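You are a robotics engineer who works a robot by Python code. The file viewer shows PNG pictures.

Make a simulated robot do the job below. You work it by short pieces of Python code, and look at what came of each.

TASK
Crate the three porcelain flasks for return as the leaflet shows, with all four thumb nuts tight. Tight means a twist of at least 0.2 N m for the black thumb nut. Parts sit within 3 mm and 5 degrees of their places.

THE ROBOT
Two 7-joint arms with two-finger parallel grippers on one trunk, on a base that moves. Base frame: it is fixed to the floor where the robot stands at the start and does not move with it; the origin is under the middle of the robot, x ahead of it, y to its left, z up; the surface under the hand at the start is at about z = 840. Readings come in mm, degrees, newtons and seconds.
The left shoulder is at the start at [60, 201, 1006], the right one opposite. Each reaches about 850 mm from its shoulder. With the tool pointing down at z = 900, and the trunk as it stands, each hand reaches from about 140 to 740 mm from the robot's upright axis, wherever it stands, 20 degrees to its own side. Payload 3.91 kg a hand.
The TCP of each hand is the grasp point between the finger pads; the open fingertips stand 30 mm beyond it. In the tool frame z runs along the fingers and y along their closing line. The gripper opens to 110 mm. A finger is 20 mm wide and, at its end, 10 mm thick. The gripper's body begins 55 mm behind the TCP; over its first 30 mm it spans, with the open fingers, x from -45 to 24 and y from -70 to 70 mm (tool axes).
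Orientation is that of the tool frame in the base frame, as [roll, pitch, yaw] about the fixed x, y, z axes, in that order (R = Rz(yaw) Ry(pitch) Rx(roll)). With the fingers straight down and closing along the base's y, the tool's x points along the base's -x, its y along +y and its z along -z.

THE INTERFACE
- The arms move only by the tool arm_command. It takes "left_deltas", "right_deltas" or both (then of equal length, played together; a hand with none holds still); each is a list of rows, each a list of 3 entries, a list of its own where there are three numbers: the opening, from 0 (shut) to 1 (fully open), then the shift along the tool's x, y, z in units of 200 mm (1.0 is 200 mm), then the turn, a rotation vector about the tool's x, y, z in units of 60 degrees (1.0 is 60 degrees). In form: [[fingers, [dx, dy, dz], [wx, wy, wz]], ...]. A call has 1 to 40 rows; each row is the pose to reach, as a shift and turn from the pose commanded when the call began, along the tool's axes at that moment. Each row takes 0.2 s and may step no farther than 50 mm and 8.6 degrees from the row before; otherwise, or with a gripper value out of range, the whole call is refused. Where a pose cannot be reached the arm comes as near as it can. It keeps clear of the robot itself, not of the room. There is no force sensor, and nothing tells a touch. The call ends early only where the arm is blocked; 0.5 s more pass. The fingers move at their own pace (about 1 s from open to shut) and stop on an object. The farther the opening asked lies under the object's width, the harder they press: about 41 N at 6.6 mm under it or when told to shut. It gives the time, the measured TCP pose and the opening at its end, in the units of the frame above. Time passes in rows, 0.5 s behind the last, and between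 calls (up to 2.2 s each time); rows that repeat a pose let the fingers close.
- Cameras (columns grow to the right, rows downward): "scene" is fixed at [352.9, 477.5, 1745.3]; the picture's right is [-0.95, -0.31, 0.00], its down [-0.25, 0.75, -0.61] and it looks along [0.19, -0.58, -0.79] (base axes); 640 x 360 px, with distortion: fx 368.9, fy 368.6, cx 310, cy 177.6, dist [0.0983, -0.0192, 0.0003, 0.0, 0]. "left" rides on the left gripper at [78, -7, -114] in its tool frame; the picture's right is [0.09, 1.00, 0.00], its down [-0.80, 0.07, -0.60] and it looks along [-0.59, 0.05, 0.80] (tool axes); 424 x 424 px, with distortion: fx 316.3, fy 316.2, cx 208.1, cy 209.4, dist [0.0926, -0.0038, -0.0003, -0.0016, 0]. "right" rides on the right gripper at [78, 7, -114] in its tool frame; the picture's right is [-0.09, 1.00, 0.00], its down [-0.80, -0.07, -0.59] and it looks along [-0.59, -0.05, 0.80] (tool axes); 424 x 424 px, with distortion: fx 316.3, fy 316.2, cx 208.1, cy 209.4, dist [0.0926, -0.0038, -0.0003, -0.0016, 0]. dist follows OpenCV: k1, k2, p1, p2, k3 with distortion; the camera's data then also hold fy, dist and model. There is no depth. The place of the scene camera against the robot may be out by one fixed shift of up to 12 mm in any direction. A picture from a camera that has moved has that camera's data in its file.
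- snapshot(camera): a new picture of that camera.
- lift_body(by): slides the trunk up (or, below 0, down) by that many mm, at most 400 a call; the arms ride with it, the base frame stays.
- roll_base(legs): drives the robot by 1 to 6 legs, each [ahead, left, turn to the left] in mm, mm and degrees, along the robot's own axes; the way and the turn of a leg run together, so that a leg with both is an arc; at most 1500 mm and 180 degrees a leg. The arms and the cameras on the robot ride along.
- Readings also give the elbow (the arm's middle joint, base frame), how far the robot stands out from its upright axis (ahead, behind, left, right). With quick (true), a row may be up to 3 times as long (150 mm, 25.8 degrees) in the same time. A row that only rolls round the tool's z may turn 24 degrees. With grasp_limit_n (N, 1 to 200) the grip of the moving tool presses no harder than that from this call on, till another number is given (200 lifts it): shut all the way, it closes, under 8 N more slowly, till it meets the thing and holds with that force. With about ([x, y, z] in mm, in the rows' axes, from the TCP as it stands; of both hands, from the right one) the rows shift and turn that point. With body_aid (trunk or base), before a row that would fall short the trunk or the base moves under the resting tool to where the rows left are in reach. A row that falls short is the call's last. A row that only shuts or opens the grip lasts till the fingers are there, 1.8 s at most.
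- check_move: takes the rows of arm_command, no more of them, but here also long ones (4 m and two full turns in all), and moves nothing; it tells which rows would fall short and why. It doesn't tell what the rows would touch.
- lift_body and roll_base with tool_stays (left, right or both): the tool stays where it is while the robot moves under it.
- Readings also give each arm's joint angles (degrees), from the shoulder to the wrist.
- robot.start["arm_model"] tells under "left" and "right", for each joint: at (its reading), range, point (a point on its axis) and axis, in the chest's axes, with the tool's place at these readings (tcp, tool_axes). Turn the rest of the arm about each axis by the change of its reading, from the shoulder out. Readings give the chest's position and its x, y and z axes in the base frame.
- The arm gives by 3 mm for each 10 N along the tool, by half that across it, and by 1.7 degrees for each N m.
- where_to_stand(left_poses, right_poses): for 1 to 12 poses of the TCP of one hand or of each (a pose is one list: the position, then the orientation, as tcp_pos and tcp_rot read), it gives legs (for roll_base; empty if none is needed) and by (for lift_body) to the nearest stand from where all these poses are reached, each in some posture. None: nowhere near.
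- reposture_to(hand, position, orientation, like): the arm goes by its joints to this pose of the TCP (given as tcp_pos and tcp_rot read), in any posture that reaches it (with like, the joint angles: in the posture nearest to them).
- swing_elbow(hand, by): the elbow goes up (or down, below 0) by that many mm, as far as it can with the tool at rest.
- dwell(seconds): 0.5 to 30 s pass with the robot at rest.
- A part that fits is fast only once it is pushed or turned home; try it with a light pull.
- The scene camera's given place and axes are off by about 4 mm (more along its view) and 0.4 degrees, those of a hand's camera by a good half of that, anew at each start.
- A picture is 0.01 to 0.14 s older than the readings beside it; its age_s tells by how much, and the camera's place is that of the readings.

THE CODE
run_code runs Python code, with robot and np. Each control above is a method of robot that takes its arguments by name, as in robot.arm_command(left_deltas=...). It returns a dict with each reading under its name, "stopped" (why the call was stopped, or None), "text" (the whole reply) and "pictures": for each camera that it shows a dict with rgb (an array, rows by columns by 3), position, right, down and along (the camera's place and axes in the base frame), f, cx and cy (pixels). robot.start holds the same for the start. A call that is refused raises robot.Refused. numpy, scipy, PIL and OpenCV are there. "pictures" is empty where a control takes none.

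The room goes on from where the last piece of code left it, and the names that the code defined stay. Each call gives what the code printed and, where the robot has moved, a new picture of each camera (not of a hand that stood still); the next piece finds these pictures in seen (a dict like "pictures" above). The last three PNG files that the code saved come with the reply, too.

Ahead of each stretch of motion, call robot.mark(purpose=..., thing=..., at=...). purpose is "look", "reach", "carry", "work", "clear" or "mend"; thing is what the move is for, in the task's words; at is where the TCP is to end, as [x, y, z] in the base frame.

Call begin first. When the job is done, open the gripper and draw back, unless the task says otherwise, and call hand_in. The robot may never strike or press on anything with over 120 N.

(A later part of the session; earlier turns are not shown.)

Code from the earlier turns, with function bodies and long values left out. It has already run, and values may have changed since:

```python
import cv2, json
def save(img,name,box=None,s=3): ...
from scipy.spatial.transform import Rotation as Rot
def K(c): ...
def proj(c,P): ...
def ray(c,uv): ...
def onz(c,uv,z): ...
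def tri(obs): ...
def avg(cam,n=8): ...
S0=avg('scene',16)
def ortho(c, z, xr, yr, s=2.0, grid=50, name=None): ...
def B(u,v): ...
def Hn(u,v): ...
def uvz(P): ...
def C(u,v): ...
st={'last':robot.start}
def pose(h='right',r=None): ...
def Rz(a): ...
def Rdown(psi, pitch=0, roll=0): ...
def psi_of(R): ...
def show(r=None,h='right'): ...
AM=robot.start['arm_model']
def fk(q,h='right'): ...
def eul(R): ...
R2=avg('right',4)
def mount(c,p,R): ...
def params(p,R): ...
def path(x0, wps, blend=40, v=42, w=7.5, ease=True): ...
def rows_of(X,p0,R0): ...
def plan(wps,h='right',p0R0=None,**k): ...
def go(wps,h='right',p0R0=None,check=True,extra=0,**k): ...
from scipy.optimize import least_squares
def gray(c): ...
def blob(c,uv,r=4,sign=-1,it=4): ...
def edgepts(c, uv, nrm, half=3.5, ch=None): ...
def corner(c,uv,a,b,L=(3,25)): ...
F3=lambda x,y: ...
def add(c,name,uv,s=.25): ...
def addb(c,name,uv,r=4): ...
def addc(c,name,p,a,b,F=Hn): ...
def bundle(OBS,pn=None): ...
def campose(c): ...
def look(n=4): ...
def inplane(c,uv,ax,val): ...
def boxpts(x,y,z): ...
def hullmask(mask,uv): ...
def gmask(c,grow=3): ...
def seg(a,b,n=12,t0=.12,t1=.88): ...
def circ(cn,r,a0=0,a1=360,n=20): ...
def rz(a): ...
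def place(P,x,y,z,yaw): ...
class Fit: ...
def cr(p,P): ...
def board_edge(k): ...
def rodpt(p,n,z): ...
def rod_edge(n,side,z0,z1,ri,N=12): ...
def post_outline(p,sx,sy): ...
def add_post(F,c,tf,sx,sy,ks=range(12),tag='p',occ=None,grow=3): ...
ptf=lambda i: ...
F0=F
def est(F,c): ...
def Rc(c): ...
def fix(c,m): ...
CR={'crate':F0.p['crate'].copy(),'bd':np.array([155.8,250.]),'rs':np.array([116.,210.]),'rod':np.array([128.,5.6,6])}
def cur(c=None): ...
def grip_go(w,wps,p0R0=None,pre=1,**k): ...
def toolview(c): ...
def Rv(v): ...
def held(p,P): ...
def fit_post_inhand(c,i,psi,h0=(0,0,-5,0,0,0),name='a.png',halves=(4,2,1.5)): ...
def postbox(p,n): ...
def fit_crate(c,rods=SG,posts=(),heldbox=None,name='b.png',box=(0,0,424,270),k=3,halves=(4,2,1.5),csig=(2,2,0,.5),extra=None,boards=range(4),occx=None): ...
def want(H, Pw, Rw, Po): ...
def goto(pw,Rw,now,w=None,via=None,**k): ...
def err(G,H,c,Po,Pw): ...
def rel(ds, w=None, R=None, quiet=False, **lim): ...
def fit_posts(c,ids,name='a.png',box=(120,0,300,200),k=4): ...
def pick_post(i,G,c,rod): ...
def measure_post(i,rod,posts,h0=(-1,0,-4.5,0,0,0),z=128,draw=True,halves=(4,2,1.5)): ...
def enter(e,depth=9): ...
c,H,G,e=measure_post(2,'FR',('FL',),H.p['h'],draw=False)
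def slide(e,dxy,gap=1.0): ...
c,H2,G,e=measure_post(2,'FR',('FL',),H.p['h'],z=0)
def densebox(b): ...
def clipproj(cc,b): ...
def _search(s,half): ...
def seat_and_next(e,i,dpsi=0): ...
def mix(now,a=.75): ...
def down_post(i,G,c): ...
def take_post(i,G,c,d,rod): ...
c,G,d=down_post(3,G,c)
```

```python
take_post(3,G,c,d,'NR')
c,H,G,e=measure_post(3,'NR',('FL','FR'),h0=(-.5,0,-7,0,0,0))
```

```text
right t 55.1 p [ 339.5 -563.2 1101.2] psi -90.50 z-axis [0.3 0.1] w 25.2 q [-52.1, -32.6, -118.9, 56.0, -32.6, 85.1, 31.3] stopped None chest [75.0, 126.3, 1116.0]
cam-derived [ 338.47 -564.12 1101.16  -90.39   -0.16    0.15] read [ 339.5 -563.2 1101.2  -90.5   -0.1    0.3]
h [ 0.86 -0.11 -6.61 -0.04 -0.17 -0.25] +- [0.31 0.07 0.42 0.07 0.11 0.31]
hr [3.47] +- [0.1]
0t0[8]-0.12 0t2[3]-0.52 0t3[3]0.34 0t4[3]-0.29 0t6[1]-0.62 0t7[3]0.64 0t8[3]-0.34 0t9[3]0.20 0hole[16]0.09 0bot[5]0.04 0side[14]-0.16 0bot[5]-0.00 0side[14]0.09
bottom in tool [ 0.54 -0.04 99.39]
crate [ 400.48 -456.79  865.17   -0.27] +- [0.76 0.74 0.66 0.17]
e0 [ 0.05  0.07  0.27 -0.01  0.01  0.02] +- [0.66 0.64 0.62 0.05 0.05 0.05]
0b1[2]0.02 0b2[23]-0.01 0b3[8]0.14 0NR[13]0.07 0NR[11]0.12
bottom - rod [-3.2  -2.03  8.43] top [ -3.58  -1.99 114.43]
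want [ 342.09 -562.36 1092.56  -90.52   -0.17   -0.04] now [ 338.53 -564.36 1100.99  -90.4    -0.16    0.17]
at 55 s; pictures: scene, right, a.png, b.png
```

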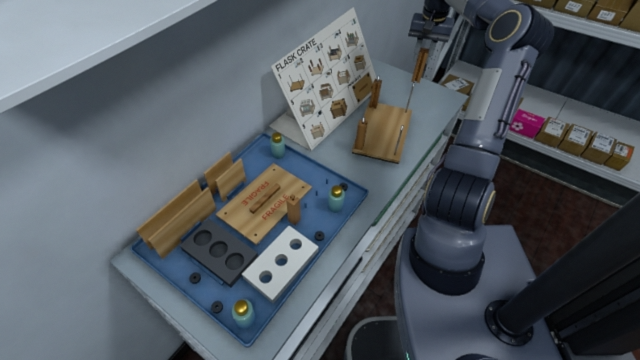

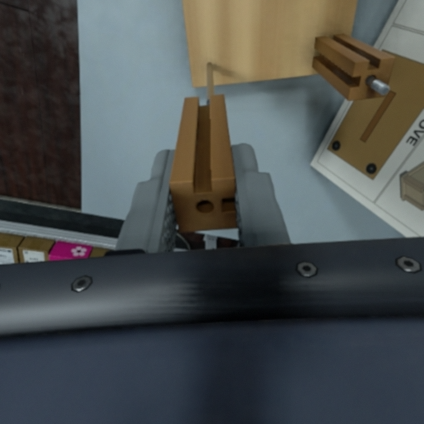

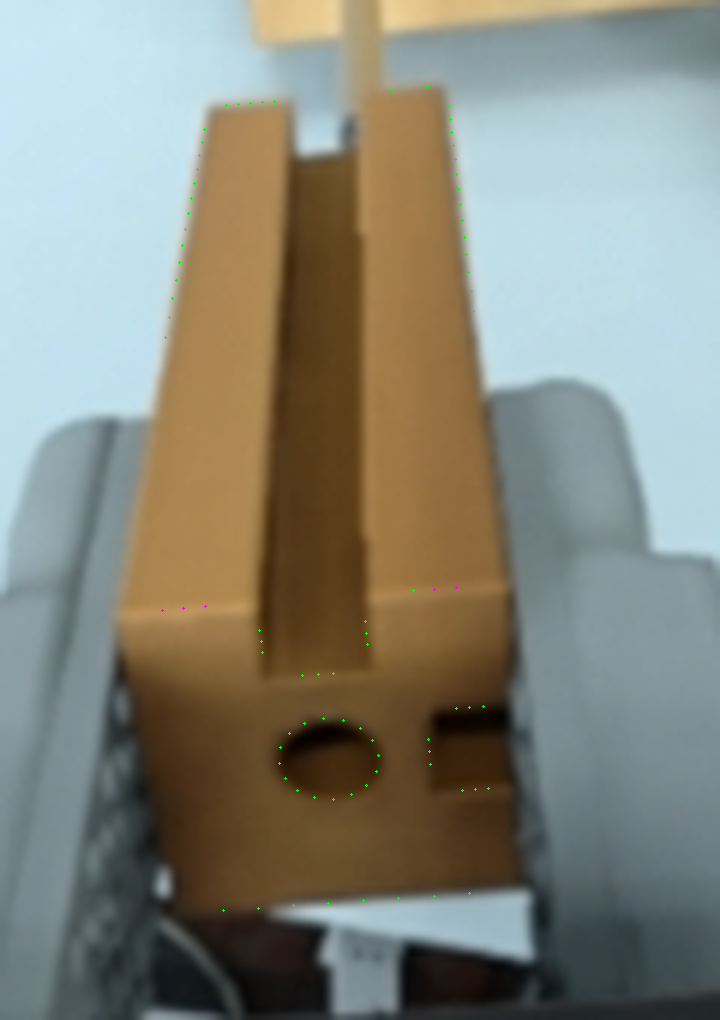

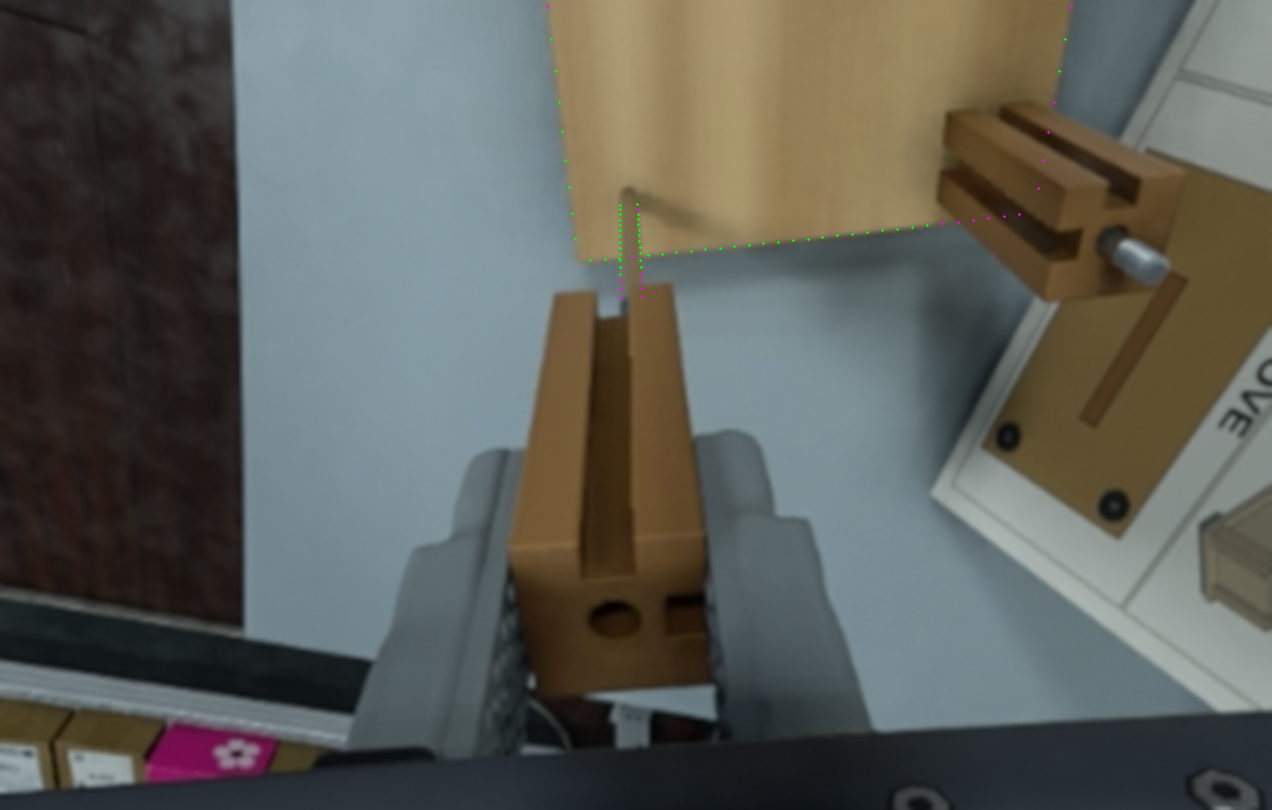

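```python
def centre(e,gap=3):
    dz=-(e[2]-gap); rel([[-e[0]*.65,-e[1]*.65,dz*.4],[-e[0],-e[1],dz]])
centre(e)
c,H,G,e=measure_post(3,'NR',('FL','FR'),H.p['h'],draw=False)
if np.hypot(*e[:2])<1.6 and e[2]>1:
    enter(e)
    c,H,G,e=measure_post(3,'NR',('FL','FR'),H.p['h'],draw=False)
```

```text
right t 55.9 p [ 343.8 -561.4 1098.1] psi -90.30 z-axis [0.3 0.2] w 25.2 q [-52.2, -32.5, -118.8, 56.9, -32.6, 84.4, 32.0] stopped None chest [75.0, 126.3, 1115.9]
cam-derived [ 341.78 -561.48 1097.42  -90.35   -0.19    0.18] read [ 343.8 -561.4 1098.1  -90.3   -0.2    0.3]
h [ 0.94 -0.07 -6.69 -0.02 -0.21 -0.27] +- [0.31 0.07 0.41 0.07 0.11 0.3 ]
hr [3.46] +- [0.1]
0t0[8]-0.12 0t2[3]-0.46 0t3[3]0.38 0t4[3]-0.28 0t6[1]-0.57 0t7[3]0.56 0t8[3]-0.27 0t9[3]0.27 0hole[16]0.07 0bot[5]0.05 0side[14]-0.18 0bot[5]0.01 0side[14]0.08
bottom in tool [ 0.55 -0.03 99.31]
crate [ 399.97 -456.78  864.84   -0.2 ] +- [0.76 0.74 0.64 0.16]
e0 [ 0.11  0.16  0.14 -0.01  0.01  0.02] +- [0.66 0.64 0.62 0.05 0.05 0.05]
0b1[3]-0.01 0b2[24]-0.02 0b3[9]0.08 0NR[10]0.02 0NR[8]0.10
bottom - rod [0.61 0.72 5.27] top [  0.2    0.78 111.27]
want [ 341.68 -562.49 1092.14  -90.47   -0.21   -0.02] now [ 341.91 -561.72 1097.41  -90.36   -0.18    0.2 ]
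right t 57.5 p [ 344.7 -561.1 1091.5] psi -90.40 z-axis [ 0.2 -0.1] w 25.1 q [-52.7, -33.1, -119.0, 57.4, -33.3, 83.5, 32.5] stopped None chest [74.7, 129.2, 1115.3]
cam-derived [ 343.58 -561.62 1090.91  -90.48    0.09    0.17] read [ 344.7 -561.1 1091.5  -90.4    0.1    0.2]
h [ 0.97 -0.12 -6.73 -0.06 -0.23 -0.32] +- [0.31 0.07 0.41 0.07 0.11 0.3 ]
hr [3.47] +- [0.1]
0t0[8]-0.14 0t2[3]-0.36 0t3[3]0.34 0t4[3]-0.35 0t6[1]-0.57 0t7[3]0.60 0t8[3]-0.36 0t9[3]0.20 0hole[16]0.08 0bot[5]0.00 0side[14]-0.18 0bot[5]-0.03 0side[14]0.09
bottom in tool [ 0.54 -0.   99.27]
crate [ 400.91 -457.17  864.5    -0.33] +- [0.75 0.73 0.64 0.16]
e0 [-0.01  0.23 -0.02 -0.01  0.01  0.01] +- [0.66 0.64 0.62 0.05 0.05 0.05]
0b1[3]-0.03 0b2[24]-0.03 0b3[9]0.04 0NR[10]0.17 0NR[8]-0.03
bottom - rod [ 1.58  0.38 -0.7 ] top [  1.15   1.   105.29]
want [ 342.39 -562.77 1091.77  -90.66   -0.23   -0.06] now [ 343.57 -561.82 1091.06  -90.48    0.1     0.18]
at 58 s; pictures: scene, right
```

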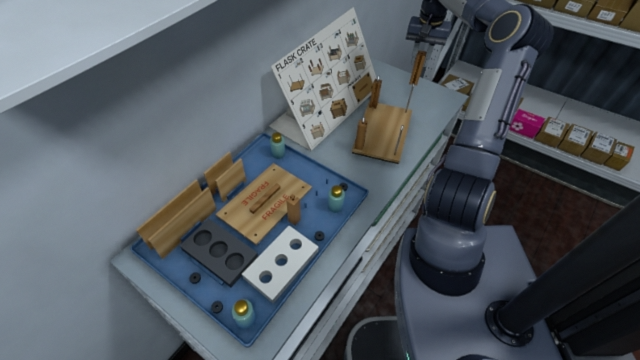

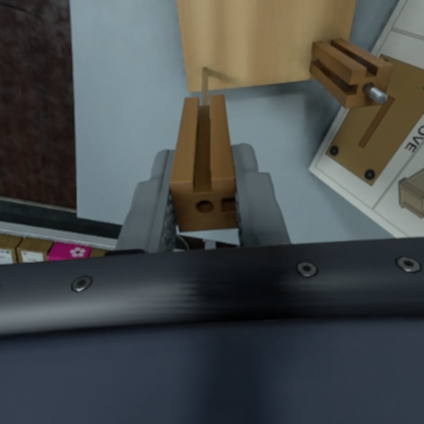

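```python
robot.mark(purpose='mend',thing='corner post 3',at=[342,-562.5,1094])
rel([[0,0,6],[-.3,0,11.5]])
c,H,G,e=measure_post(3,'NR',('FL','FR'),H.p['h'],draw=False)
save(c['rgb'],'a.png',(150,40,270,160),7)
```

```text
right t 58.3 p [ 344.2 -560.3 1093.8] psi -90.40 z-axis [0.1 0.2] w 25.1 q [-52.4, -32.8, -118.7, 57.2, -33.0, 84.1, 32.3] stopped None chest [75.6, 127.6, 1115.0]
cam-derived [ 343.88 -561.86 1093.91  -90.34   -0.2     0.17] read [ 344.2 -560.3 1093.8  -90.4   -0.2    0.1]
h [ 0.57 -0.13 -6.29 -0.05 -0.08 -0.23] +- [0.32 0.07 0.42 0.07 0.12 0.31]
hr [3.46] +- [0.1]
0t0[8]-0.13 0t2[3]-0.57 0t3[3]0.33 0t4[3]-0.10 0t6[2]1.39 0t7[3]0.62 0t8[3]-0.55 0t9[3]0.29 0hole[16]0.09 0bot[5]-0.01 0side[14]-0.08 0bot[5]-0.02 0side[14]0.03
bottom in tool [ 0.41 -0.05 99.71]
crate [ 400.5  -457.05  864.85   -0.12] +- [0.76 0.74 0.64 0.17]
e0 [ 0.04  0.13  0.13 -0.01  0.01  0.02] +- [0.66 0.64 0.62 0.05 0.05 0.05]
0b1[3]-0.01 0b2[24]-0.05 0b3[9]0.20 0NR[10]0.08 0NR[8]0.17
bottom - rod [1.95 0.61 1.33] top [  1.51   0.41 107.33]
want [ 342.4  -562.49 1092.56  -90.35   -0.08   -0.05] now [ 343.94 -562.07 1093.89  -90.35   -0.19    0.19]
at 58 s; pictures: scene, a.png
```

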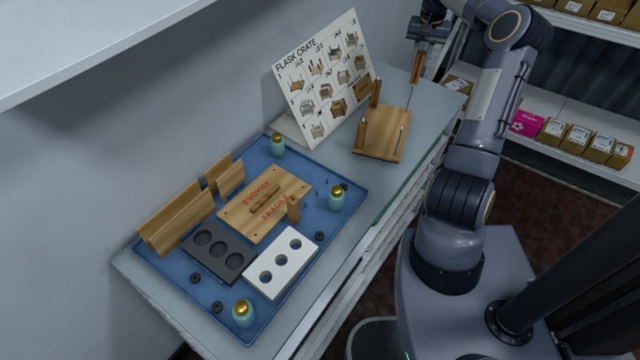

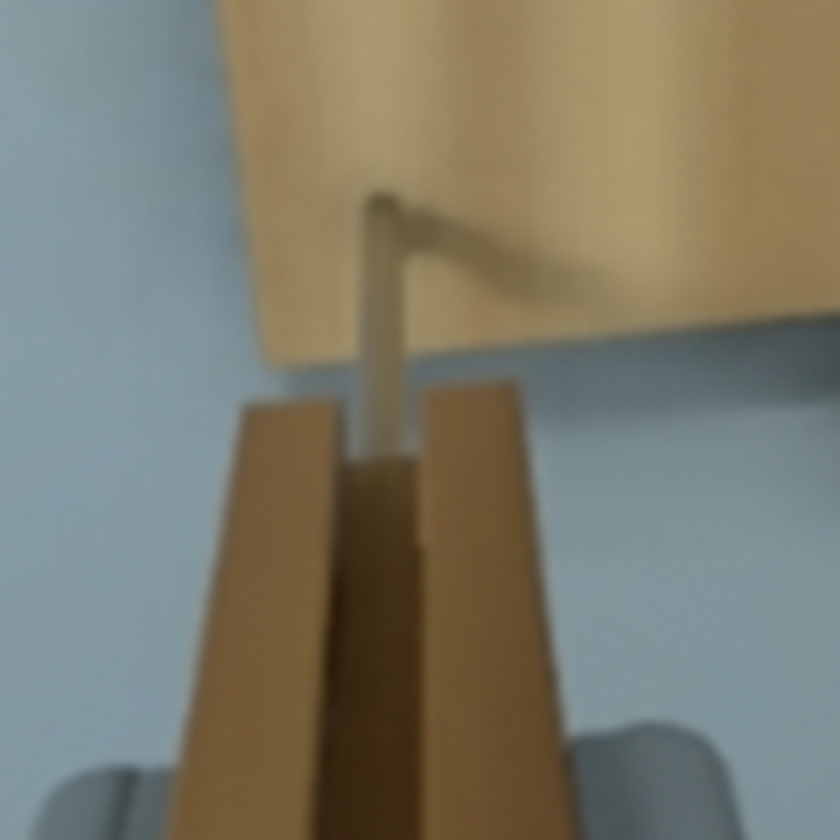

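```python
rel([[-1.3,-.4,.5],[-1.95,-.6,0]])
c,H,G,e=measure_post(3,'NR',('FL','FR'),H.p['h'],draw=False)
```

```text
right t 58.8 p [ 343.  -561.8 1095.4] psi -90.30 z-axis [0.3 0.2] w 25.1 q [-52.1, -32.8, -118.6, 57.1, -32.9, 84.2, 32.1] stopped None chest [75.5, 127.6, 1115.2]
cam-derived [ 342.65 -561.41 1094.57  -90.42   -0.07    0.26] read [ 343.  -561.8 1095.4  -90.3   -0.2    0.3]
h [ 0.9  -0.1  -6.65 -0.03 -0.2  -0.22] +- [0.31 0.07 0.41 0.07 0.11 0.3 ]
hr [3.46] +- [0.1]
0t0[8]-0.14 0t2[3]-0.46 0t3[3]0.30 0t4[3]-0.28 0t6[1]-0.63 0t7[3]0.60 0t8[3]-0.32 0t9[3]0.24 0hole[16]0.07 0bot[5]0.05 0side[14]-0.17 0bot[5]-0.01 0side[14]0.08
bottom in tool [ 0.54 -0.03 99.35]
crate [ 401.53 -456.66  864.55   -0.29] +- [0.75 0.73 0.64 0.16]
e0 [-0.08  0.27  0.04 -0.01  0.01  0.01] +- [0.66 0.64 0.62 0.05 0.05 0.05]
0b1[3]-0.02 0b2[23]0.01 0b3[9]0.04 0NR[10]-0.07 0NR[9]0.17
bottom - rod [-0.01  0.35  2.81] top [ -0.56   0.6  108.81]
want [ 343.08 -562.25 1091.89  -90.51   -0.2    -0.03] now [ 342.56 -561.66 1094.71  -90.42   -0.06    0.27]
at 59 s; pictures: scene
```

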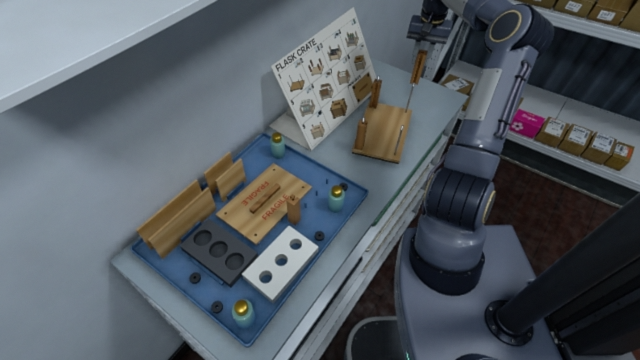

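```python
robot.mark(purpose='carry',thing='corner post 3',at=[342.5,-562,964])
rel([[-.2,-.2,-1.5],[-.3,-.3,-3],[-.3,-.3,-4.5],[-.3,-.3,-6],[-.3,-.3,-8]])
c,H,G,e=measure_post(3,'NR',('FL','FR'),H.p['h'],draw=False)
```

```text
right t 60.2 p [ 341.6 -561.8 1087.8] psi -90.40 z-axis [0.2 0.3] w 25.1 q [-52.1, -33.4, -118.7, 57.8, -33.3, 83.1, 32.3] stopped None chest [75.5, 127.6, 1115.2]
cam-derived [ 340.3  -561.49 1087.14  -90.4    -0.18    0.17] read [ 341.6 -561.8 1087.8  -90.4   -0.3    0.2]
h [ 0.59 -0.11 -6.32 -0.03 -0.1  -0.18] +- [0.31 0.07 0.41 0.07 0.12 0.3 ]
hr [3.47] +- [0.1]
0t0[8]-0.12 0t2[3]-0.53 0t3[3]0.28 0t4[3]-0.12 0t6[2]1.42 0t7[3]0.56 0t8[3]-0.51 0t9[3]0.36 0hole[16]0.07 0bot[5]0.04 0side[14]-0.07 0bot[5]-0.01 0side[14]0.04
bottom in tool [ 0.41 -0.06 99.68]
crate [ 399.9  -455.62  865.1    -0.27] +- [0.75 0.73 0.64 0.16]
e0 [ 0.13  0.2   0.33 -0.01  0.01  0.01] +- [0.66 0.64 0.62 0.05 0.05 0.05]
0b1[3]0.01 0b2[21]-0.05 0b3[9]0.14 0NR[10]-0.02 0NR[8]0.15
bottom - rod [-0.71 -0.84 -5.77] top [ -1.11  -0.96 100.23]
want [ 341.5  -560.93 1092.78  -90.45   -0.1    -0.03] now [ 340.42 -561.88 1087.    -90.4    -0.17    0.18]
at 60 s; pictures: scene, right
```

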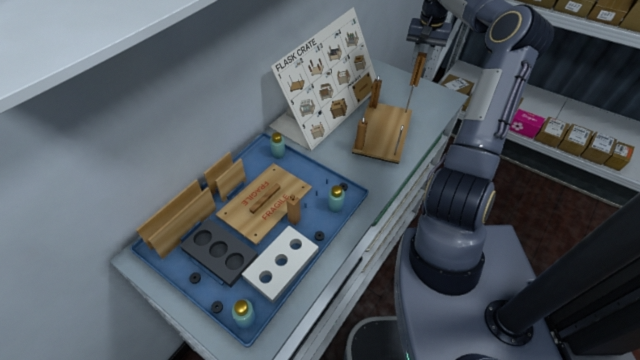

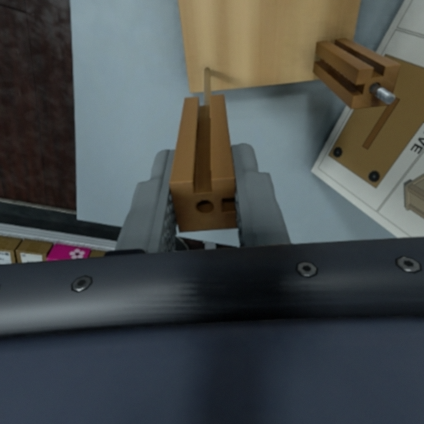

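```python
slide(e,(.6,.5))
c,H2,G,e=measure_post(3,'NR',('FL','FR'),H.p['h'],z=0,draw=False)
save(c['rgb'],'b.png',(0,0,424,270),2.5)
if -1<e[2]<5 and np.hypot(*e[:2])<2.5:
    CR['crate']=np.array([400.6,-457.8,864.8,-0.4])
    c=seat_and_next(e,4)
    G=fit_posts(c,(4,),name=None)
    c,G,d=down_post(4,G,c)
```

```text
right t 62.7 p [ 342.6 -561.5  967.7] psi -90.30 z-axis [0.1 0.1] w 25.1 q [-54.1, -42.3, -122.3, 66.6, -39.9, 68.5, 36.9] stopped None chest [75.5, 127.5, 1115.3]
cam-derived [ 341.03 -562.99  967.82  -90.34   -0.03    0.29] read [ 342.6 -561.5  967.7  -90.3   -0.1    0.1]
h [-1.28 -0.4  -4.15 -0.1   0.65 -1.24] +- [0.3  0.07 0.41 0.08 0.11 0.34]
hr [3.67] +- [0.1]
0t0[6]-0.26 0t2[3]-0.56 0t3[3]-0.10 0t4[3]0.44 0t6[3]0.03 0t8[3]0.47 0t9[3]0.10 0hole[14]-0.09 0bot[5]0.29 0side[14]-0.16 0bot[5]0.17 0side[12]0.20
bottom in tool [ -0.08  -0.22 101.84]
crate [ 400.02 -458.21  864.78   -0.26] +- [0.72 0.84 0.98 0.17]
e0 [ 0.09  0.04  0.02 -0.   -0.    0.  ] +- [0.66 0.66 0.7  0.05 0.05 0.05]
0b2[17]0.00 0b3[8]0.03
bottom - rod [-0.13 -0.11  1.21] top [ -0.87  -1.37 107.2 ]
want [ 341.98 -561.73  966.61  -91.49    0.65   -0.1 ] now [ 341.12 -563.04  967.83  -90.34   -0.03    0.3 ]
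right t 63.4 p [ 343.6 -562.5  964.3] psi -90.40 z-axis [0.3 0.1] w 25.1 q [-54.8, -42.1, -123.9, 66.7, -39.0, 67.6, 36.6] stopped None chest [75.7, 127.0, 1116.8]
cam-derived [ 342.04 -561.79  963.4   -90.35    0.01    0.21] read [ 343.6 -562.5  964.3  -90.4   -0.1    0.3]
right t 68.7 p [ 571.4  -34.5 1001.6] psi -107.70 z-axis [-0.  0.] w 50.2 q [-119.4, -31.9, -118.5, 108.9, -54.0, 66.0, 153.2] stopped None chest [76.6, 127.9, 1116.1]
cam-derived [ 568.86  -35.02 1000.89 -107.84    0.07   -0.02] read [ 571.4  -34.5 1001.6 -107.7   -0.     0. ]
e0 [-0.13 -0.12  0.26  0.01 -0.   -0.  ] +- [0.64 0.61 0.6  0.05 0.05 0.05]
ptop [948.36] +- [0.6]
P4 [571.81 -34.65 -18.52] +- [0.65 0.67 0.26]
right t 70.6 p [571.9 -35.5 944.8] psi -108.20 z-axis [0.06 0.19] w 40.4 q [-119.3, -40.4, -121.3, 110.8, -64.3, 62.6, 159.3] stopped None chest [76.7, 127.9, 1115.7]
cam-derived [ 570.98  -37.46  944.93 -108.19    0.02    0.  ] read [ 571.9  -35.5  944.8 -108.2   -0.2    0. ]
e0 [-0.36 -0.27  0.11 -0.01 -0.    0.  ] +- [0.63 0.6  0.58 0.05 0.05 0.05]
ptop [948.33] +- [0.55]
P4 [572.39 -35.95 -18.02] +- [0.64 0.65 0.22]
offset [ 1.68  1.23 -0.69] in tool [1.7  1.21 0.69]
at 71 s; pictures: scene, right, b.png
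```

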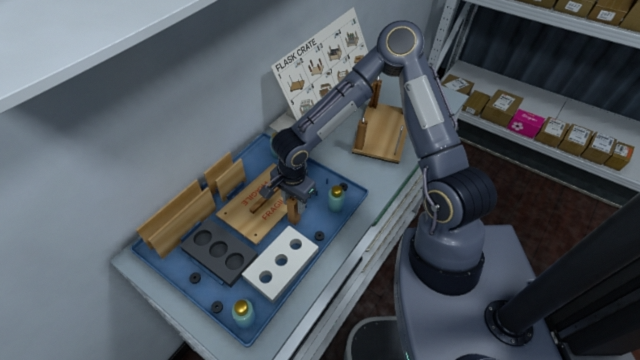

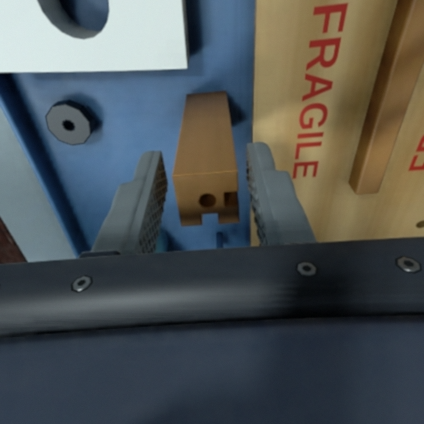

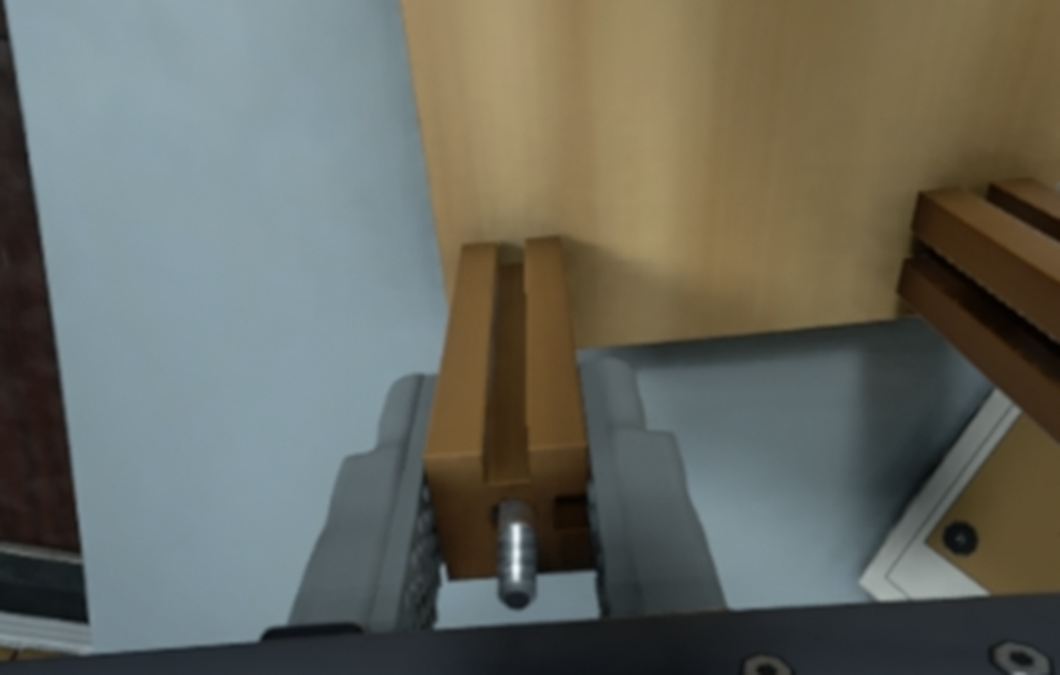

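```python
take_post(4,G,c,d,'NL')
c,H,G,e=measure_post(4,'NL',('FL','FR','NR'),h0=(0,0,-4,0,0,0))
```

```text
right t 75.7 p [ 344.4 -352.9 1106.4] psi -90.30 z-axis [-0.3  0.3] w 25.3 q [-23.5, -49.3, -54.0, 105.1, -56.4, 94.7, 77.5] stopped None chest [74.8, 126.7, 1115.5]
cam-derived [ 343.71 -352.7  1106.19  -90.39   -0.32   -0.23] read [ 344.4 -352.9 1106.4  -90.3   -0.3   -0.3]
h [-1.08 -0.11 -3.06 -0.03  0.25 -0.81] +- [0.27 0.07 0.37 0.09 0.1  0.3 ]
hr [3.55] +- [0.09]
0t0[7]-0.32 0t2[3]0.05 0t3[3]-0.34 0t4[3]0.73 0t6[3]0.21 0t7[3]-0.13 0t8[3]-0.25 0t9[3]-0.05 0t10[3]0.01 0hole[16]-0.07 0bot[5]-0.05 0side[14]0.13 0bot[5]-0.01 0side[14]-0.23
bottom in tool [ -0.61  -0.07 102.94]
crate [ 401.68 -457.57  864.93   -0.11] +- [0.74 0.73 0.73 0.13]
e0 [-0.13 -0.01  0.08  0.   -0.    0.01] +- [0.66 0.64 0.63 0.05 0.05 0.05]
0b0[30]-0.02 0b1[19]-0.01 0b3[5]0.04 0NL[12]-0.01 0NL[12]0.03
bottom - rod [-0.78 -0.29 10.26] top [ -0.41  -1.36 116.25]
want [ 344.01 -351.4  1095.87  -90.91    0.25   -0.03] now [ 343.58 -352.73 1106.13  -90.39   -0.32   -0.23]
at 76 s; pictures: scene, right, a.png, b.png
```

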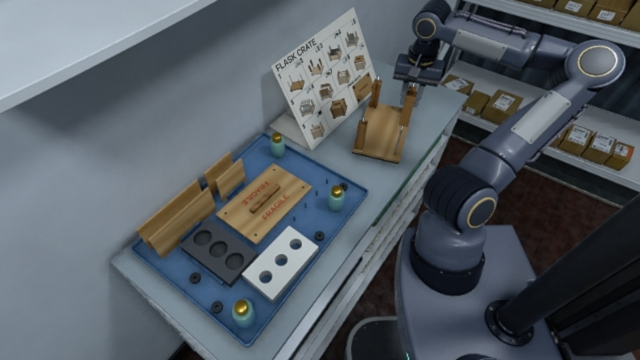

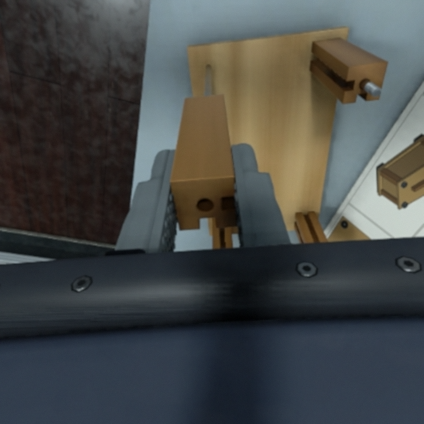

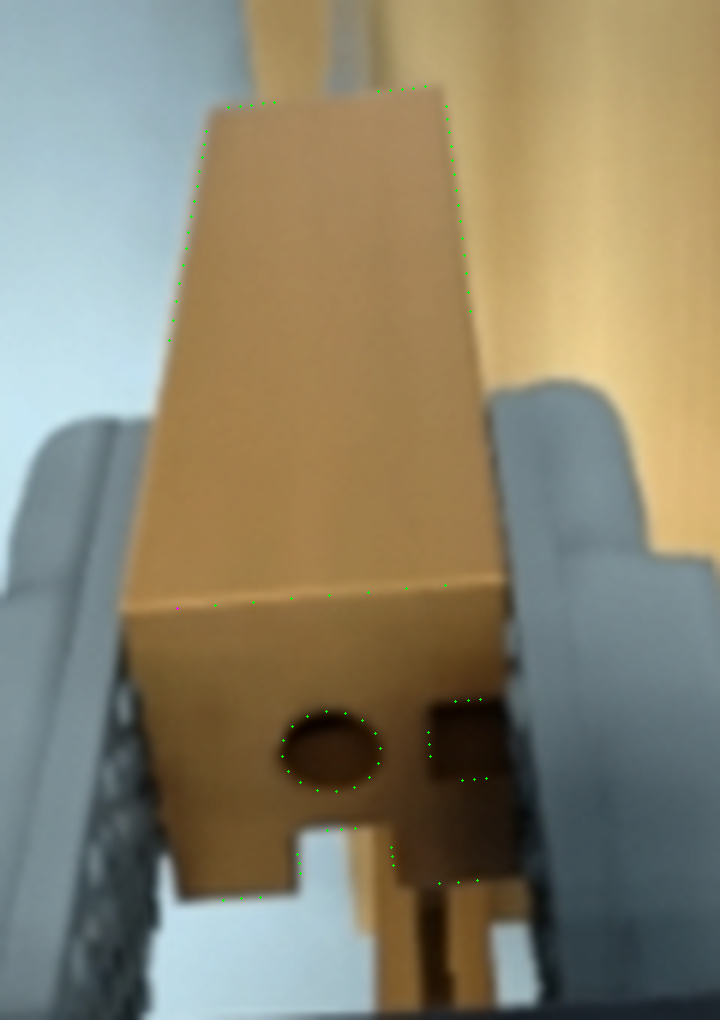

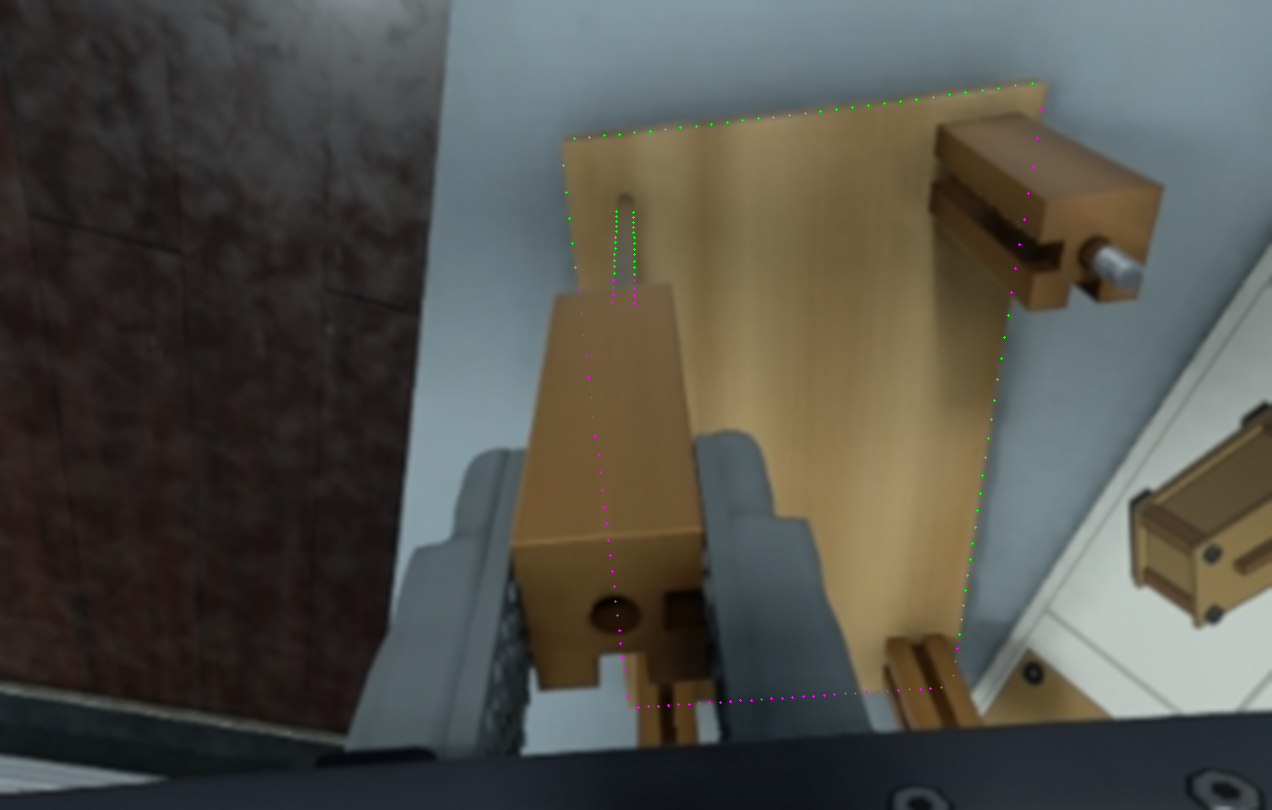

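```python
CR['crate']=np.array([401.3,-457.5,864.8,-0.15])
def align(H,G,c,rod,gap=3,dyaw=.3):
    pw,Rw=want(H,rodpt(G.p,rod,128+gap),rz(G.p['crate'][3]+dyaw),[0,0,-106]); p,R=est(G,c)
    x0=np.r_[params(p,R),0]; x1=np.r_[params(pw,Rw),0]; X=[]
    for a,b in ((.6,.35),(1,.7),(1,1)):
        x=x0+(x1-x0)*a; x[2]=x0[2]+(x1[2]-x0[2])*b; X.append(x)
    st['last']=robot.arm_command(right_deltas=rows_of(X,p,R)); st['cmd']=X[-1]; show()
align(H,G,c,'NL')
c,H,G,e=measure_post(4,'NL',('FL','FR','NR'),H.p['h'],draw=False)
def enter(e,depth=5):
    d=-e; z=-(e[2]+depth); zs=[0]+list(np.linspace(-1,z,max(3,int(abs(z)/1.8))))
    rel([[d[0],d[1],a] for a in zs])
if np.hypot(*e[:2])<1.0 and e[2]>.8:
    enter(e)
    c,H,G,e=measure_post(4,'NL',('FL','FR','NR'),H.p['h'],draw=False)
```

```text
right t 76.6 p [ 345.6 -351.5 1096.9] psi -90.40 z-axis [-0.  -0.4] w 25.3 q [-23.5, -49.6, -55.0, 106.6, -57.5, 92.9, 78.1] stopped None chest [74.8, 126.6, 1115.5]
cam-derived [ 344.04 -350.6  1097.36  -90.42    0.48    0.01] read [ 345.6 -351.5 1096.9  -90.4    0.4    0. ]
h [-1.09 -0.09 -3.06  0.01  0.26 -0.63] +- [0.26 0.07 0.35 0.09 0.09 0.29]
hr [3.57] +- [0.09]
0t0[7]-0.33 0t2[3]-0.08 0t3[3]-0.14 0t4[2]0.40 0t6[3]0.09 0t7[3]-0.09 0t8[3]-0.21 0t9[3]-0.05 0t10[3]0.04 0hole[16]-0.04 0bot[5]-0.12 0side[14]0.13 0bot[5]0.04 0side[14]-0.18
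bottom in tool [ -0.62  -0.11 102.94]
crate [ 401.24 -456.46  865.07   -0.02] +- [0.74 0.73 0.72 0.12]
e0 [ 0.02  0.02  0.18 -0.   -0.01 -0.  ] +- [0.66 0.64 0.63 0.05 0.05 0.05]
0b0[27]-0.01 0b1[19]-0.00 0b3[5]-0.02 0NL[11]-0.25 0NL[11]0.16
bottom - rod [ 0.64 -0.78  1.23] top [  0.66  -0.36 107.23]
want [ 343.38 -350.36 1096.01  -90.65    0.26    0.01] now [ 344.03 -350.73 1097.23  -90.42    0.48    0.  ]
at 77 s; pictures: scene, right
```

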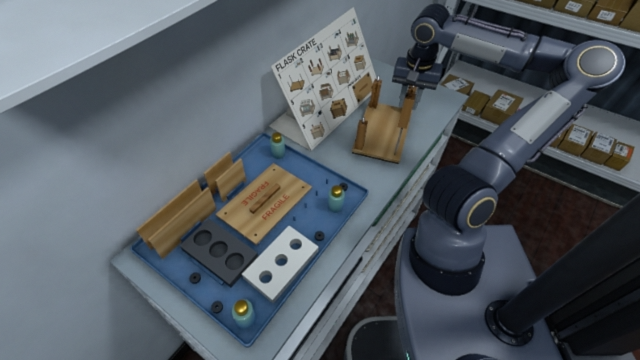

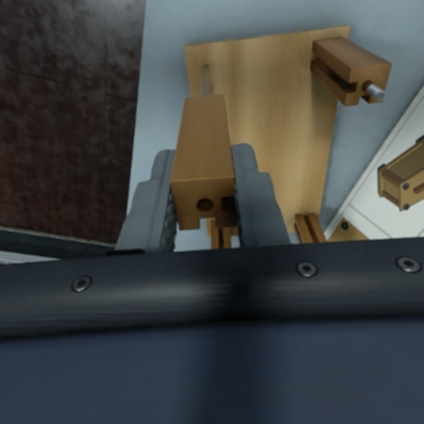

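```python
enter(e)
c,H,G,e=measure_post(4,'NL',('FL','FR','NR'),H.p['h'],draw=False)
```

```text
right t 77.7 p [ 345.5 -351.2 1090.6] psi -90.40 z-axis [ 0.1 -0.5] w 25.3 q [-23.4, -49.9, -55.7, 107.5, -58.0, 91.8, 78.4] stopped None chest [74.7, 126.7, 1115.5]
cam-derived [ 344.88 -350.46 1091.47  -90.43    0.56   -0.01] read [ 345.5 -351.2 1090.6  -90.4    0.5    0.1]
h [-1.13 -0.08 -3.02  0.02  0.28 -0.58] +- [0.25 0.07 0.35 0.09 0.09 0.29]
hr [3.57] +- [0.09]
0t0[7]-0.28 0t2[3]0.06 0t3[3]0.00 0t4[2]0.06 0t6[3]0.01 0t7[3]-0.08 0t8[3]-0.22 0t9[3]-0.07 0t10[3]0.03 0hole[16]-0.04 0bot[5]-0.12 0side[14]0.14 0bot[5]-0.03 0side[14]-0.18
bottom in tool [ -0.62  -0.13 102.98]
crate [ 401.84 -456.67  865.14   -0.07] +- [0.74 0.73 0.72 0.12]
e0 [-0.06 -0.01  0.2  -0.    0.01  0.01] +- [0.66 0.64 0.63 0.05 0.05 0.05]
0b0[29]0.03 0b1[18]-0.00 0b3[5]0.09 0NL[10]-0.01 0NL[10]0.32
bottom - rod [ 0.73 -0.6  -4.8 ] top [  0.77  -0.07 101.2 ]
want [ 344.07 -350.48 1096.11  -90.65    0.28    0.02] now [ 344.84 -350.57 1091.31  -90.43    0.56    0.  ]
at 78 s; pictures: scene, right
```

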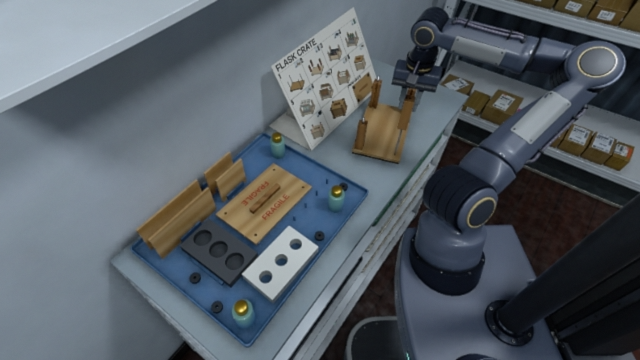

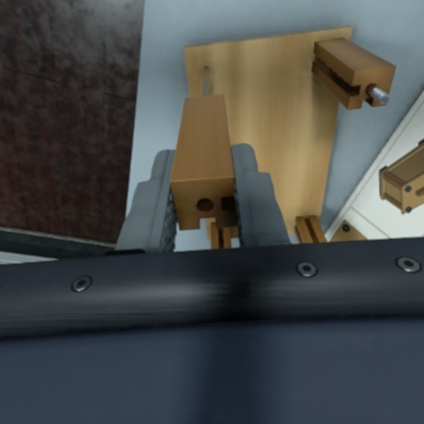

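```python
slide(e,(-.5,.3),gap=0)
c=look(4); hb=[held(H.p,boxpts((-13,13),(-13,13),(0,-106)))]
G=fit_crate(c,posts=('FL','FR','NR'),heldbox=hb,csig=(2,2,.5,.4),k=2.5); e=err(G,H,c,[0,0,-106],rodpt(G.p,'NL',0)); print(e)
S3=avg('scene',8)
# calibrate the scene camera on known points
kn=[(F0.p['nut1'],B(1167,383)),(F0.p['nut2'],B(1047,627)),(F0.p['hFR'],B(820,299))]+[(np.r_[F0.p['P%d'%i][:2],948.3],B(*q)) for i,q in ((1,(1092,259)),(2,(1036,317)),(3,(977,377)),(4,(914,441)))]
kn=[(P,blob(S0,uv,2.5)) for P,uv in kn]
kn+=[(rodpt(F0.p,n,0),(330+q[0]/9-.5,60+q[1]/9-.5)) for n,q in (('FL',(264,773)),('NL',(583,848)),('NR',(687,468)),('FR',(397,406)))]
s=least_squares(lambda m:np.r_[np.ravel([proj(fix(S0,m),P)[0]-uv for P,uv in kn])/.3,m[:3]/8,m[3:]/.4],np.zeros(6),loss='soft_l1'); MS=s.x; print(MS,s.fun[:-6]*.3)
SC=fix(S0,MS); R2c=F0.cam(F0.view(R2))
for nm,a,b in [('cr near-left',(603,867),(1037,626)),('cr near-right',(738,718),(860,513)),('cr far-right',(490,542),(667,770)),('pocket1',(623,756),(912,623)),('pocket2',(542,696),(841,706)),('pocket3',(462,638),(776,780)),('w1',(929,671),(815,288)),('w2',(856,748),(924,376)),('w3',(778,833),(1024,455)),('wc',(893,577),(674,352)),('wc',(1042,686),(836,104)),('wc',(811,951),(1171,400)),('wc',(660,822),(992,582)),('nut3',(536,986),(1128,654)),('nut4',(424,837),(968,764)),('lidh',(728,624),(740,540)),('lidh',(577,516),(612,707))]:
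    print(nm,*tri([(SC,B(*a)),(R2c,Hn(*b))]))
```

```text
right t 80.3 p [ 345.1 -350.3  968.4] psi -90.50 z-axis [ 0.2 -0.1] w 25.3 q [-30.7, -57.8, -74.7, 115.9, -72.6, 78.3, 83.5] stopped None chest [74.8, 126.3, 1115.8]
cam-derived [ 344.2  -350.27  968.07  -90.5     0.06    0.14] read [ 345.1 -350.3  968.4  -90.5    0.1    0.2]
crate [ 400.99 -456.42  864.97   -0.39] +- [0.72 0.69 0.43 0.12]
e0 [ 0.05 -0.1   0.35  0.   -0.   -0.01] +- [0.66 0.6  0.55 0.05 0.05 0.05]
0b0[30]-0.03 0b1[9]0.00 0b3[2]0.08
[ 0.62 -0.11 -0.21]
[ -1.28  -8.09 -10.43   0.2    0.06   0.12] [-0.16  0.25  0.07  0.06  0.06  0.05 -3.82 -2.14  0.07 -0.1   0.36 -0.47 -0.08  0.42  0.1   0.01 -0.09  0.18  0.15 -0.03 -0.05 -0.05]
cr near-left [653.94 197.82 869.56] [array([0., 0.]), array([-0. ,  0.1])]
cr near-right [625.59  99.5  858.42] [array([0.1, 0.1]), array([-0.1,  0.2])]
cr far-right [794.94  47.11 864.26] [array([0.9, 1.1]), array([-1.1,  1.7])]
pocket1 [670.43 140.77 866.5 ] [array([0.3, 0.2]), array([-0.3,  0.5])]
pocket2 [725.27 123.24 867.46] [array([0.3, 0.3]), array([-0.3,  0.5])]
pocket3 [781.46 105.34 866.81] [array([0.4, 0.4]), array([-0.4,  0.7])]
w1 [536.13  47.78 869.48] [array([0.2, 0.1]), array([-0.1,  0.4])]
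w2 [556.82 101.51 870.62] [array([0.3, 0.1]), array([-0.2,  0.5])]
w3 [577.72 155.78 869.7 ] [array([0.3, 0.2]), array([-0.2,  0.5])]
wc [574.34  -0.02 869.94] [array([0.1, 0.1]), array([-0.1,  0.3])]
wc [476.5   36.21 867.13] [array([0.2, 0.1]), array([-0.1,  0.5])]
wc [540.68 204.73 868.32] [array([0.1, 0.1]), array([-0.1,  0.2])]
wc [637.57 167.92 868.84] [array([-0., -0.]), array([ 0. , -0.1])]
nut3 [664.17 255.44 854.17] [array([-0.2, -0.1]), array([ 0.1, -0.3])]
nut4 [751.34 205.92 854.51] [array([0.2, 0.2]), array([-0.1,  0.3])]
lidh [652.81  49.92 859.23] [array([0.1, 0.1]), array([-0.1,  0.3])]
lidh [762.74  11.67 858.23] [array([0.1, 0.2]), array([-0.2,  0.3])]
at 80 s; pictures: scene, right, b.png
```

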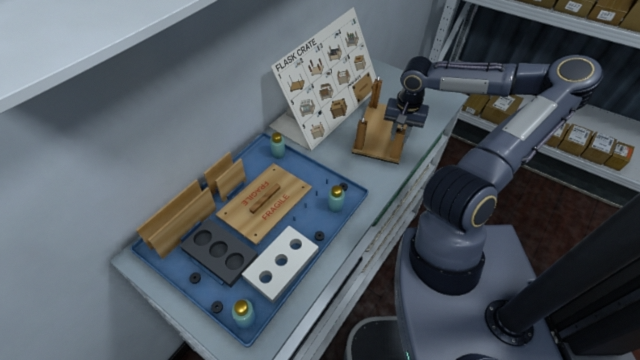

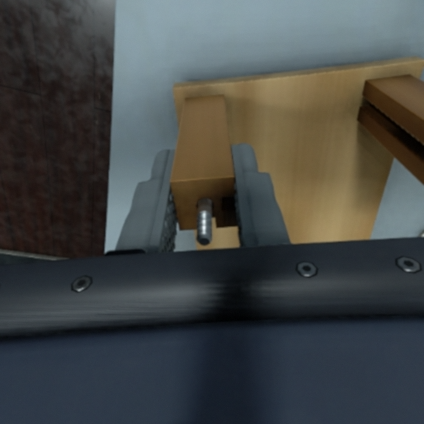

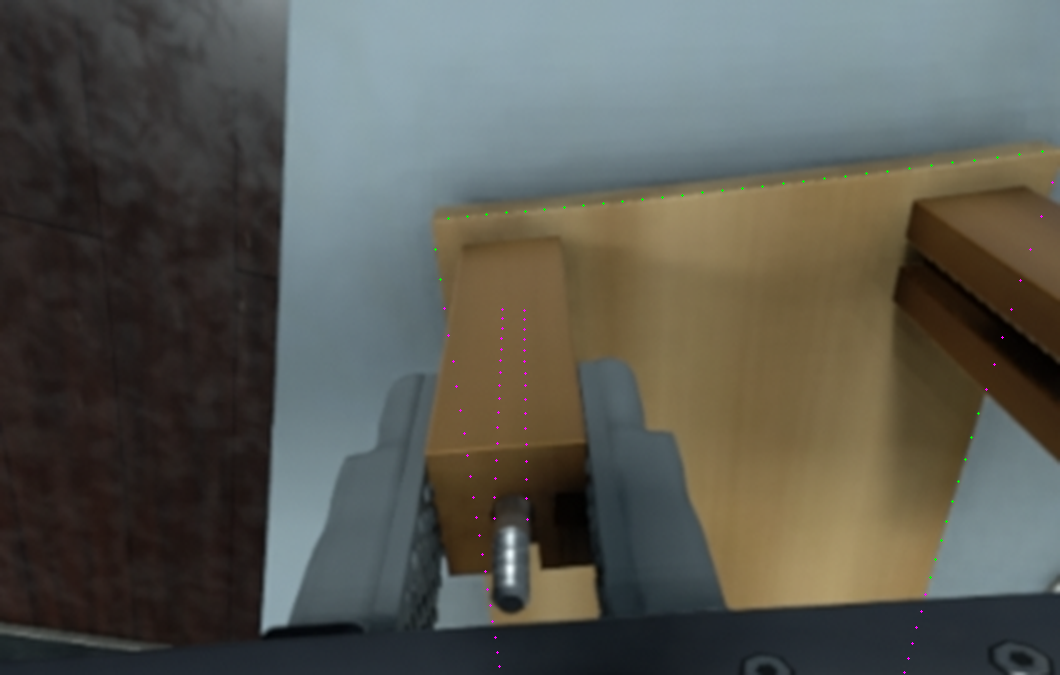

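```python
CR['crate']=np.array([401.3,-456.7,864.9,-0.2])
x=params(*cur())
st['w']['right']=50
X,rows=plan([[x[0],x[1]+2,1055,x[3],0,0,50],[520,-130,1070,-55,0,0,90],[690,134.5,1000,-17.7,0,0,110]],p0R0=cur(),blend=[25,100])
print(len(rows),robot.check_move(right_deltas=rows)['text'])
X2=path(X[-1],[[725.5,123,950,-17.7,0,0,110],[725.5,123,878,-17.7,0,0,110]])
print(robot.check_move(right_deltas=rows_of(np.r_[X,X2],*cur()))['text'])
print(st['last']['right_elbow'])
```

```text
18 right hand would fall short: row 15, 16, 17, 18 (row 15: joint 1 at its end (1 is at the shoulder); short by 32.0 mm and 4.0 degrees; another posture of the arm reaches the last pose; with body_aid the robot looks for a place from which the rows are in reach)
right hand would fall short: row 15, 16, 17, 18, 19, 20, 21, 22, 23 (row 15: joint 1 at its end (1 is at the shoulder); short by 32.0 mm and 4.0 degrees; another posture of the arm reaches the last pose; with body_aid the robot looks for a place from which the rows are in reach)
[40.1, -311.6, 1236.2]
at 80 s; pictures: scene
```

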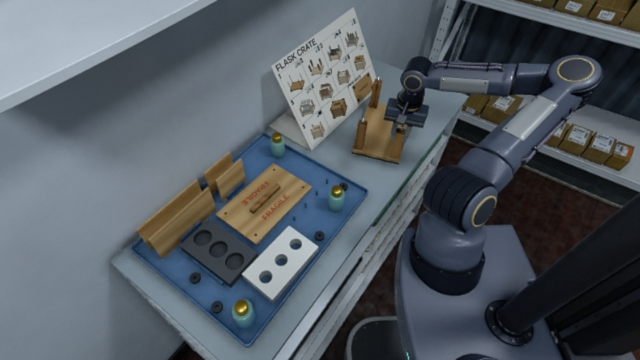

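```python
def chest(): r=st['last']; return np.array(r['chest position'],float),np.array(r['chest axes'],float).T
def fkw(q):
    pc,Rch=chest(); p,R,pts=fk(q); return pc+Rch@p,Rch@R,[pc+Rch@a for a in pts]
LIM=np.array(AM['right']['range'])
def ik(p,R,like,w=np.ones(7)):
    def f(q):
        a,b,_=fkw(q); return np.r_[a-p,np.degrees(Rot.from_matrix(b@R.T).as_rotvec())*5,(q-like)*.01*w]
    s=least_squares(f,np.clip(like,LIM[:,0]+1,LIM[:,1]-1),bounds=(LIM[:,0],LIM[:,1])); return s.x,np.linalg.norm(s.fun[:6])
qn=np.array(st['last']['right_joint angles']); print(fkw(qn)[0])
qa,er=ik(np.array([345,-348,1075.]),Rdown(-90),qn); print(qa,er)
for like in ([0,55,0,50,0,75,40],[-20,55,-30,50,20,75,40]):
    qb,er=ik(np.array([690,134.5,1030]),Rdown(-17.7),np.array(like,float),np.array([.1,.1,3,.1,.1,.1,.1])); print(qb,er)
    for t in np.linspace(0,1,9):
        p,R,pts=fkw(qa+(qb-qa)*t); print('  ',p,params(p,R)[3:],'elbow',pts[3])
```

```text
[ 344.32 -350.99  968.11]
[-25.46 -51.93 -57.37 109.27 -60.11  91.42  79.86] 0.0007459445435129302
[ -3.71  44.45  -0.02  69.72 -21.54  68.71  50.37] 1.4828362076643235e-05
   [ 345. -348. 1075.] [-90.   0.   0.] elbow [  37.97 -293.07 1272.29]
   [ 390.24 -342.07 1141.82] [-84.94   7.91   2.19] elbow [  71.75 -268.37 1330.7 ]
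   [ 446.23 -312.28 1195.22] [-77.67  14.61   2.8 ] elbow [ 114.97 -236.81 1378.1 ]
   [ 508.59 -261.34 1227.47] [-68.23  19.35   1.68] elbow [ 165.95 -200.59 1412.09]
   [ 570.97 -193.75 1233.61] [-57.12  21.33  -0.73] elbow [ 222.42 -161.96 1430.96]
   [ 626.09 -115.07 1212.46] [-45.48  20.07  -3.26] elbow [ 281.67 -123.08 1433.74]
   [ 667.1   -30.96 1166.89] [-34.58  15.65  -4.52] elbow [ 340.67  -85.86 1420.31]
   [ 689.04   53.53 1103.24] [-25.26   8.69  -3.55] elbow [ 396.24  -51.89 1391.34]
   [ 690.   134.5 1030. ] [-17.7  -0.   -0. ] elbow [ 445.26  -22.35 1348.29]
[-20.01  47.62 -30.02  69.72   1.77  66.44  36.36] 1.2968917002391969e-05
   [ 345. -348. 1075.] [-90.   0.   0.] elbow [  37.97 -293.07 1272.29]
   [ 391.77 -333.53 1126.7 ] [-83.32   3.63   1.01] elbow [  78.45 -272.73 1329.95]
   [ 446.56 -301.5  1168.29] [-75.51   6.89   1.45] elbow [ 125.6  -242.35 1377.15]
   [ 505.51 -252.62 1194.94] [-66.62   9.37   1.2 ] elbow [ 177.32 -203.52 1411.6 ]
   [ 563.87 -188.96 1202.81] [-56.83  10.67   0.35] elbow [ 231.28 -158.18 1431.64]
   [ 616.35 -113.89 1189.62] [-46.54  10.41  -0.73] elbow [ 284.93 -108.5  1436.31]
   [ 657.71  -31.7  1154.97] [-36.28   8.45  -1.49] elbow [ 335.72  -56.82 1425.4 ]
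   [ 683.37   52.72 1100.58] [-26.54   4.88  -1.38] elbow [ 381.18   -5.52 1399.44]
   [ 690.   134.5 1030. ] [-17.7  -0.   -0. ] elbow [ 419.02   43.1  1359.7 ]
at 80 s; pictures: none, as the robot has not moved
```

```python
robot.mark(purpose='clear',thing='corner post 4',at=[345,-348,1050])
grip_go(50,[[x[0],x[1]+2,1050,x[3],0,0,110]],pre=1,v=30)
robot.mark(purpose='reach',thing='black cradle',at=[690,134.5,1010])
def repost(p,R,like):
    q,er=ik(np.array(p,float),R,np.array(like,float),np.array([.1,.1,3,.1,.1,.1,.1]))
    st['last']=robot.reposture_to(hand='right',position=[float(a) for a in p],orientation=[float(a) for a in eul(R)],like=[float(a) for a in q]); st['cmd']=np.r_[params(np.array(p,float),R),st['w']['right']]; show()
repost([690,134.5,1010],Rdown(-17.7),[-20,48,-30,69,2,66,36])
c=look(6); save(c['rgb'],'a.png',(0,0,424,270),3.5)
```

```text
right t 82.3 p [ 345.5 -347.1 1047.8] psi -90.60 z-axis [-0.2 -0.2] w 109.9 q [-25.2, -52.0, -61.6, 111.7, -61.7, 86.8, 80.2] stopped None chest [74.7, 126.8, 1115.1]
right t 87.0 p [ 691.6  133.5 1010.2] psi -17.70 z-axis [-0.06  0.13] w 109.9 q [-19.0, 48.2, -29.1, 71.8, 1.5, 63.4, 36.3] stopped None chest [77.1, 129.0, 1115.9]
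cam-derived [ 689.79  134.86 1009.98  -17.64   -0.08    0.06] read [ 691.6  133.5 1010.2  -17.7   -0.1    0.1]
at 87 s; pictures: scene, right, a.png
```

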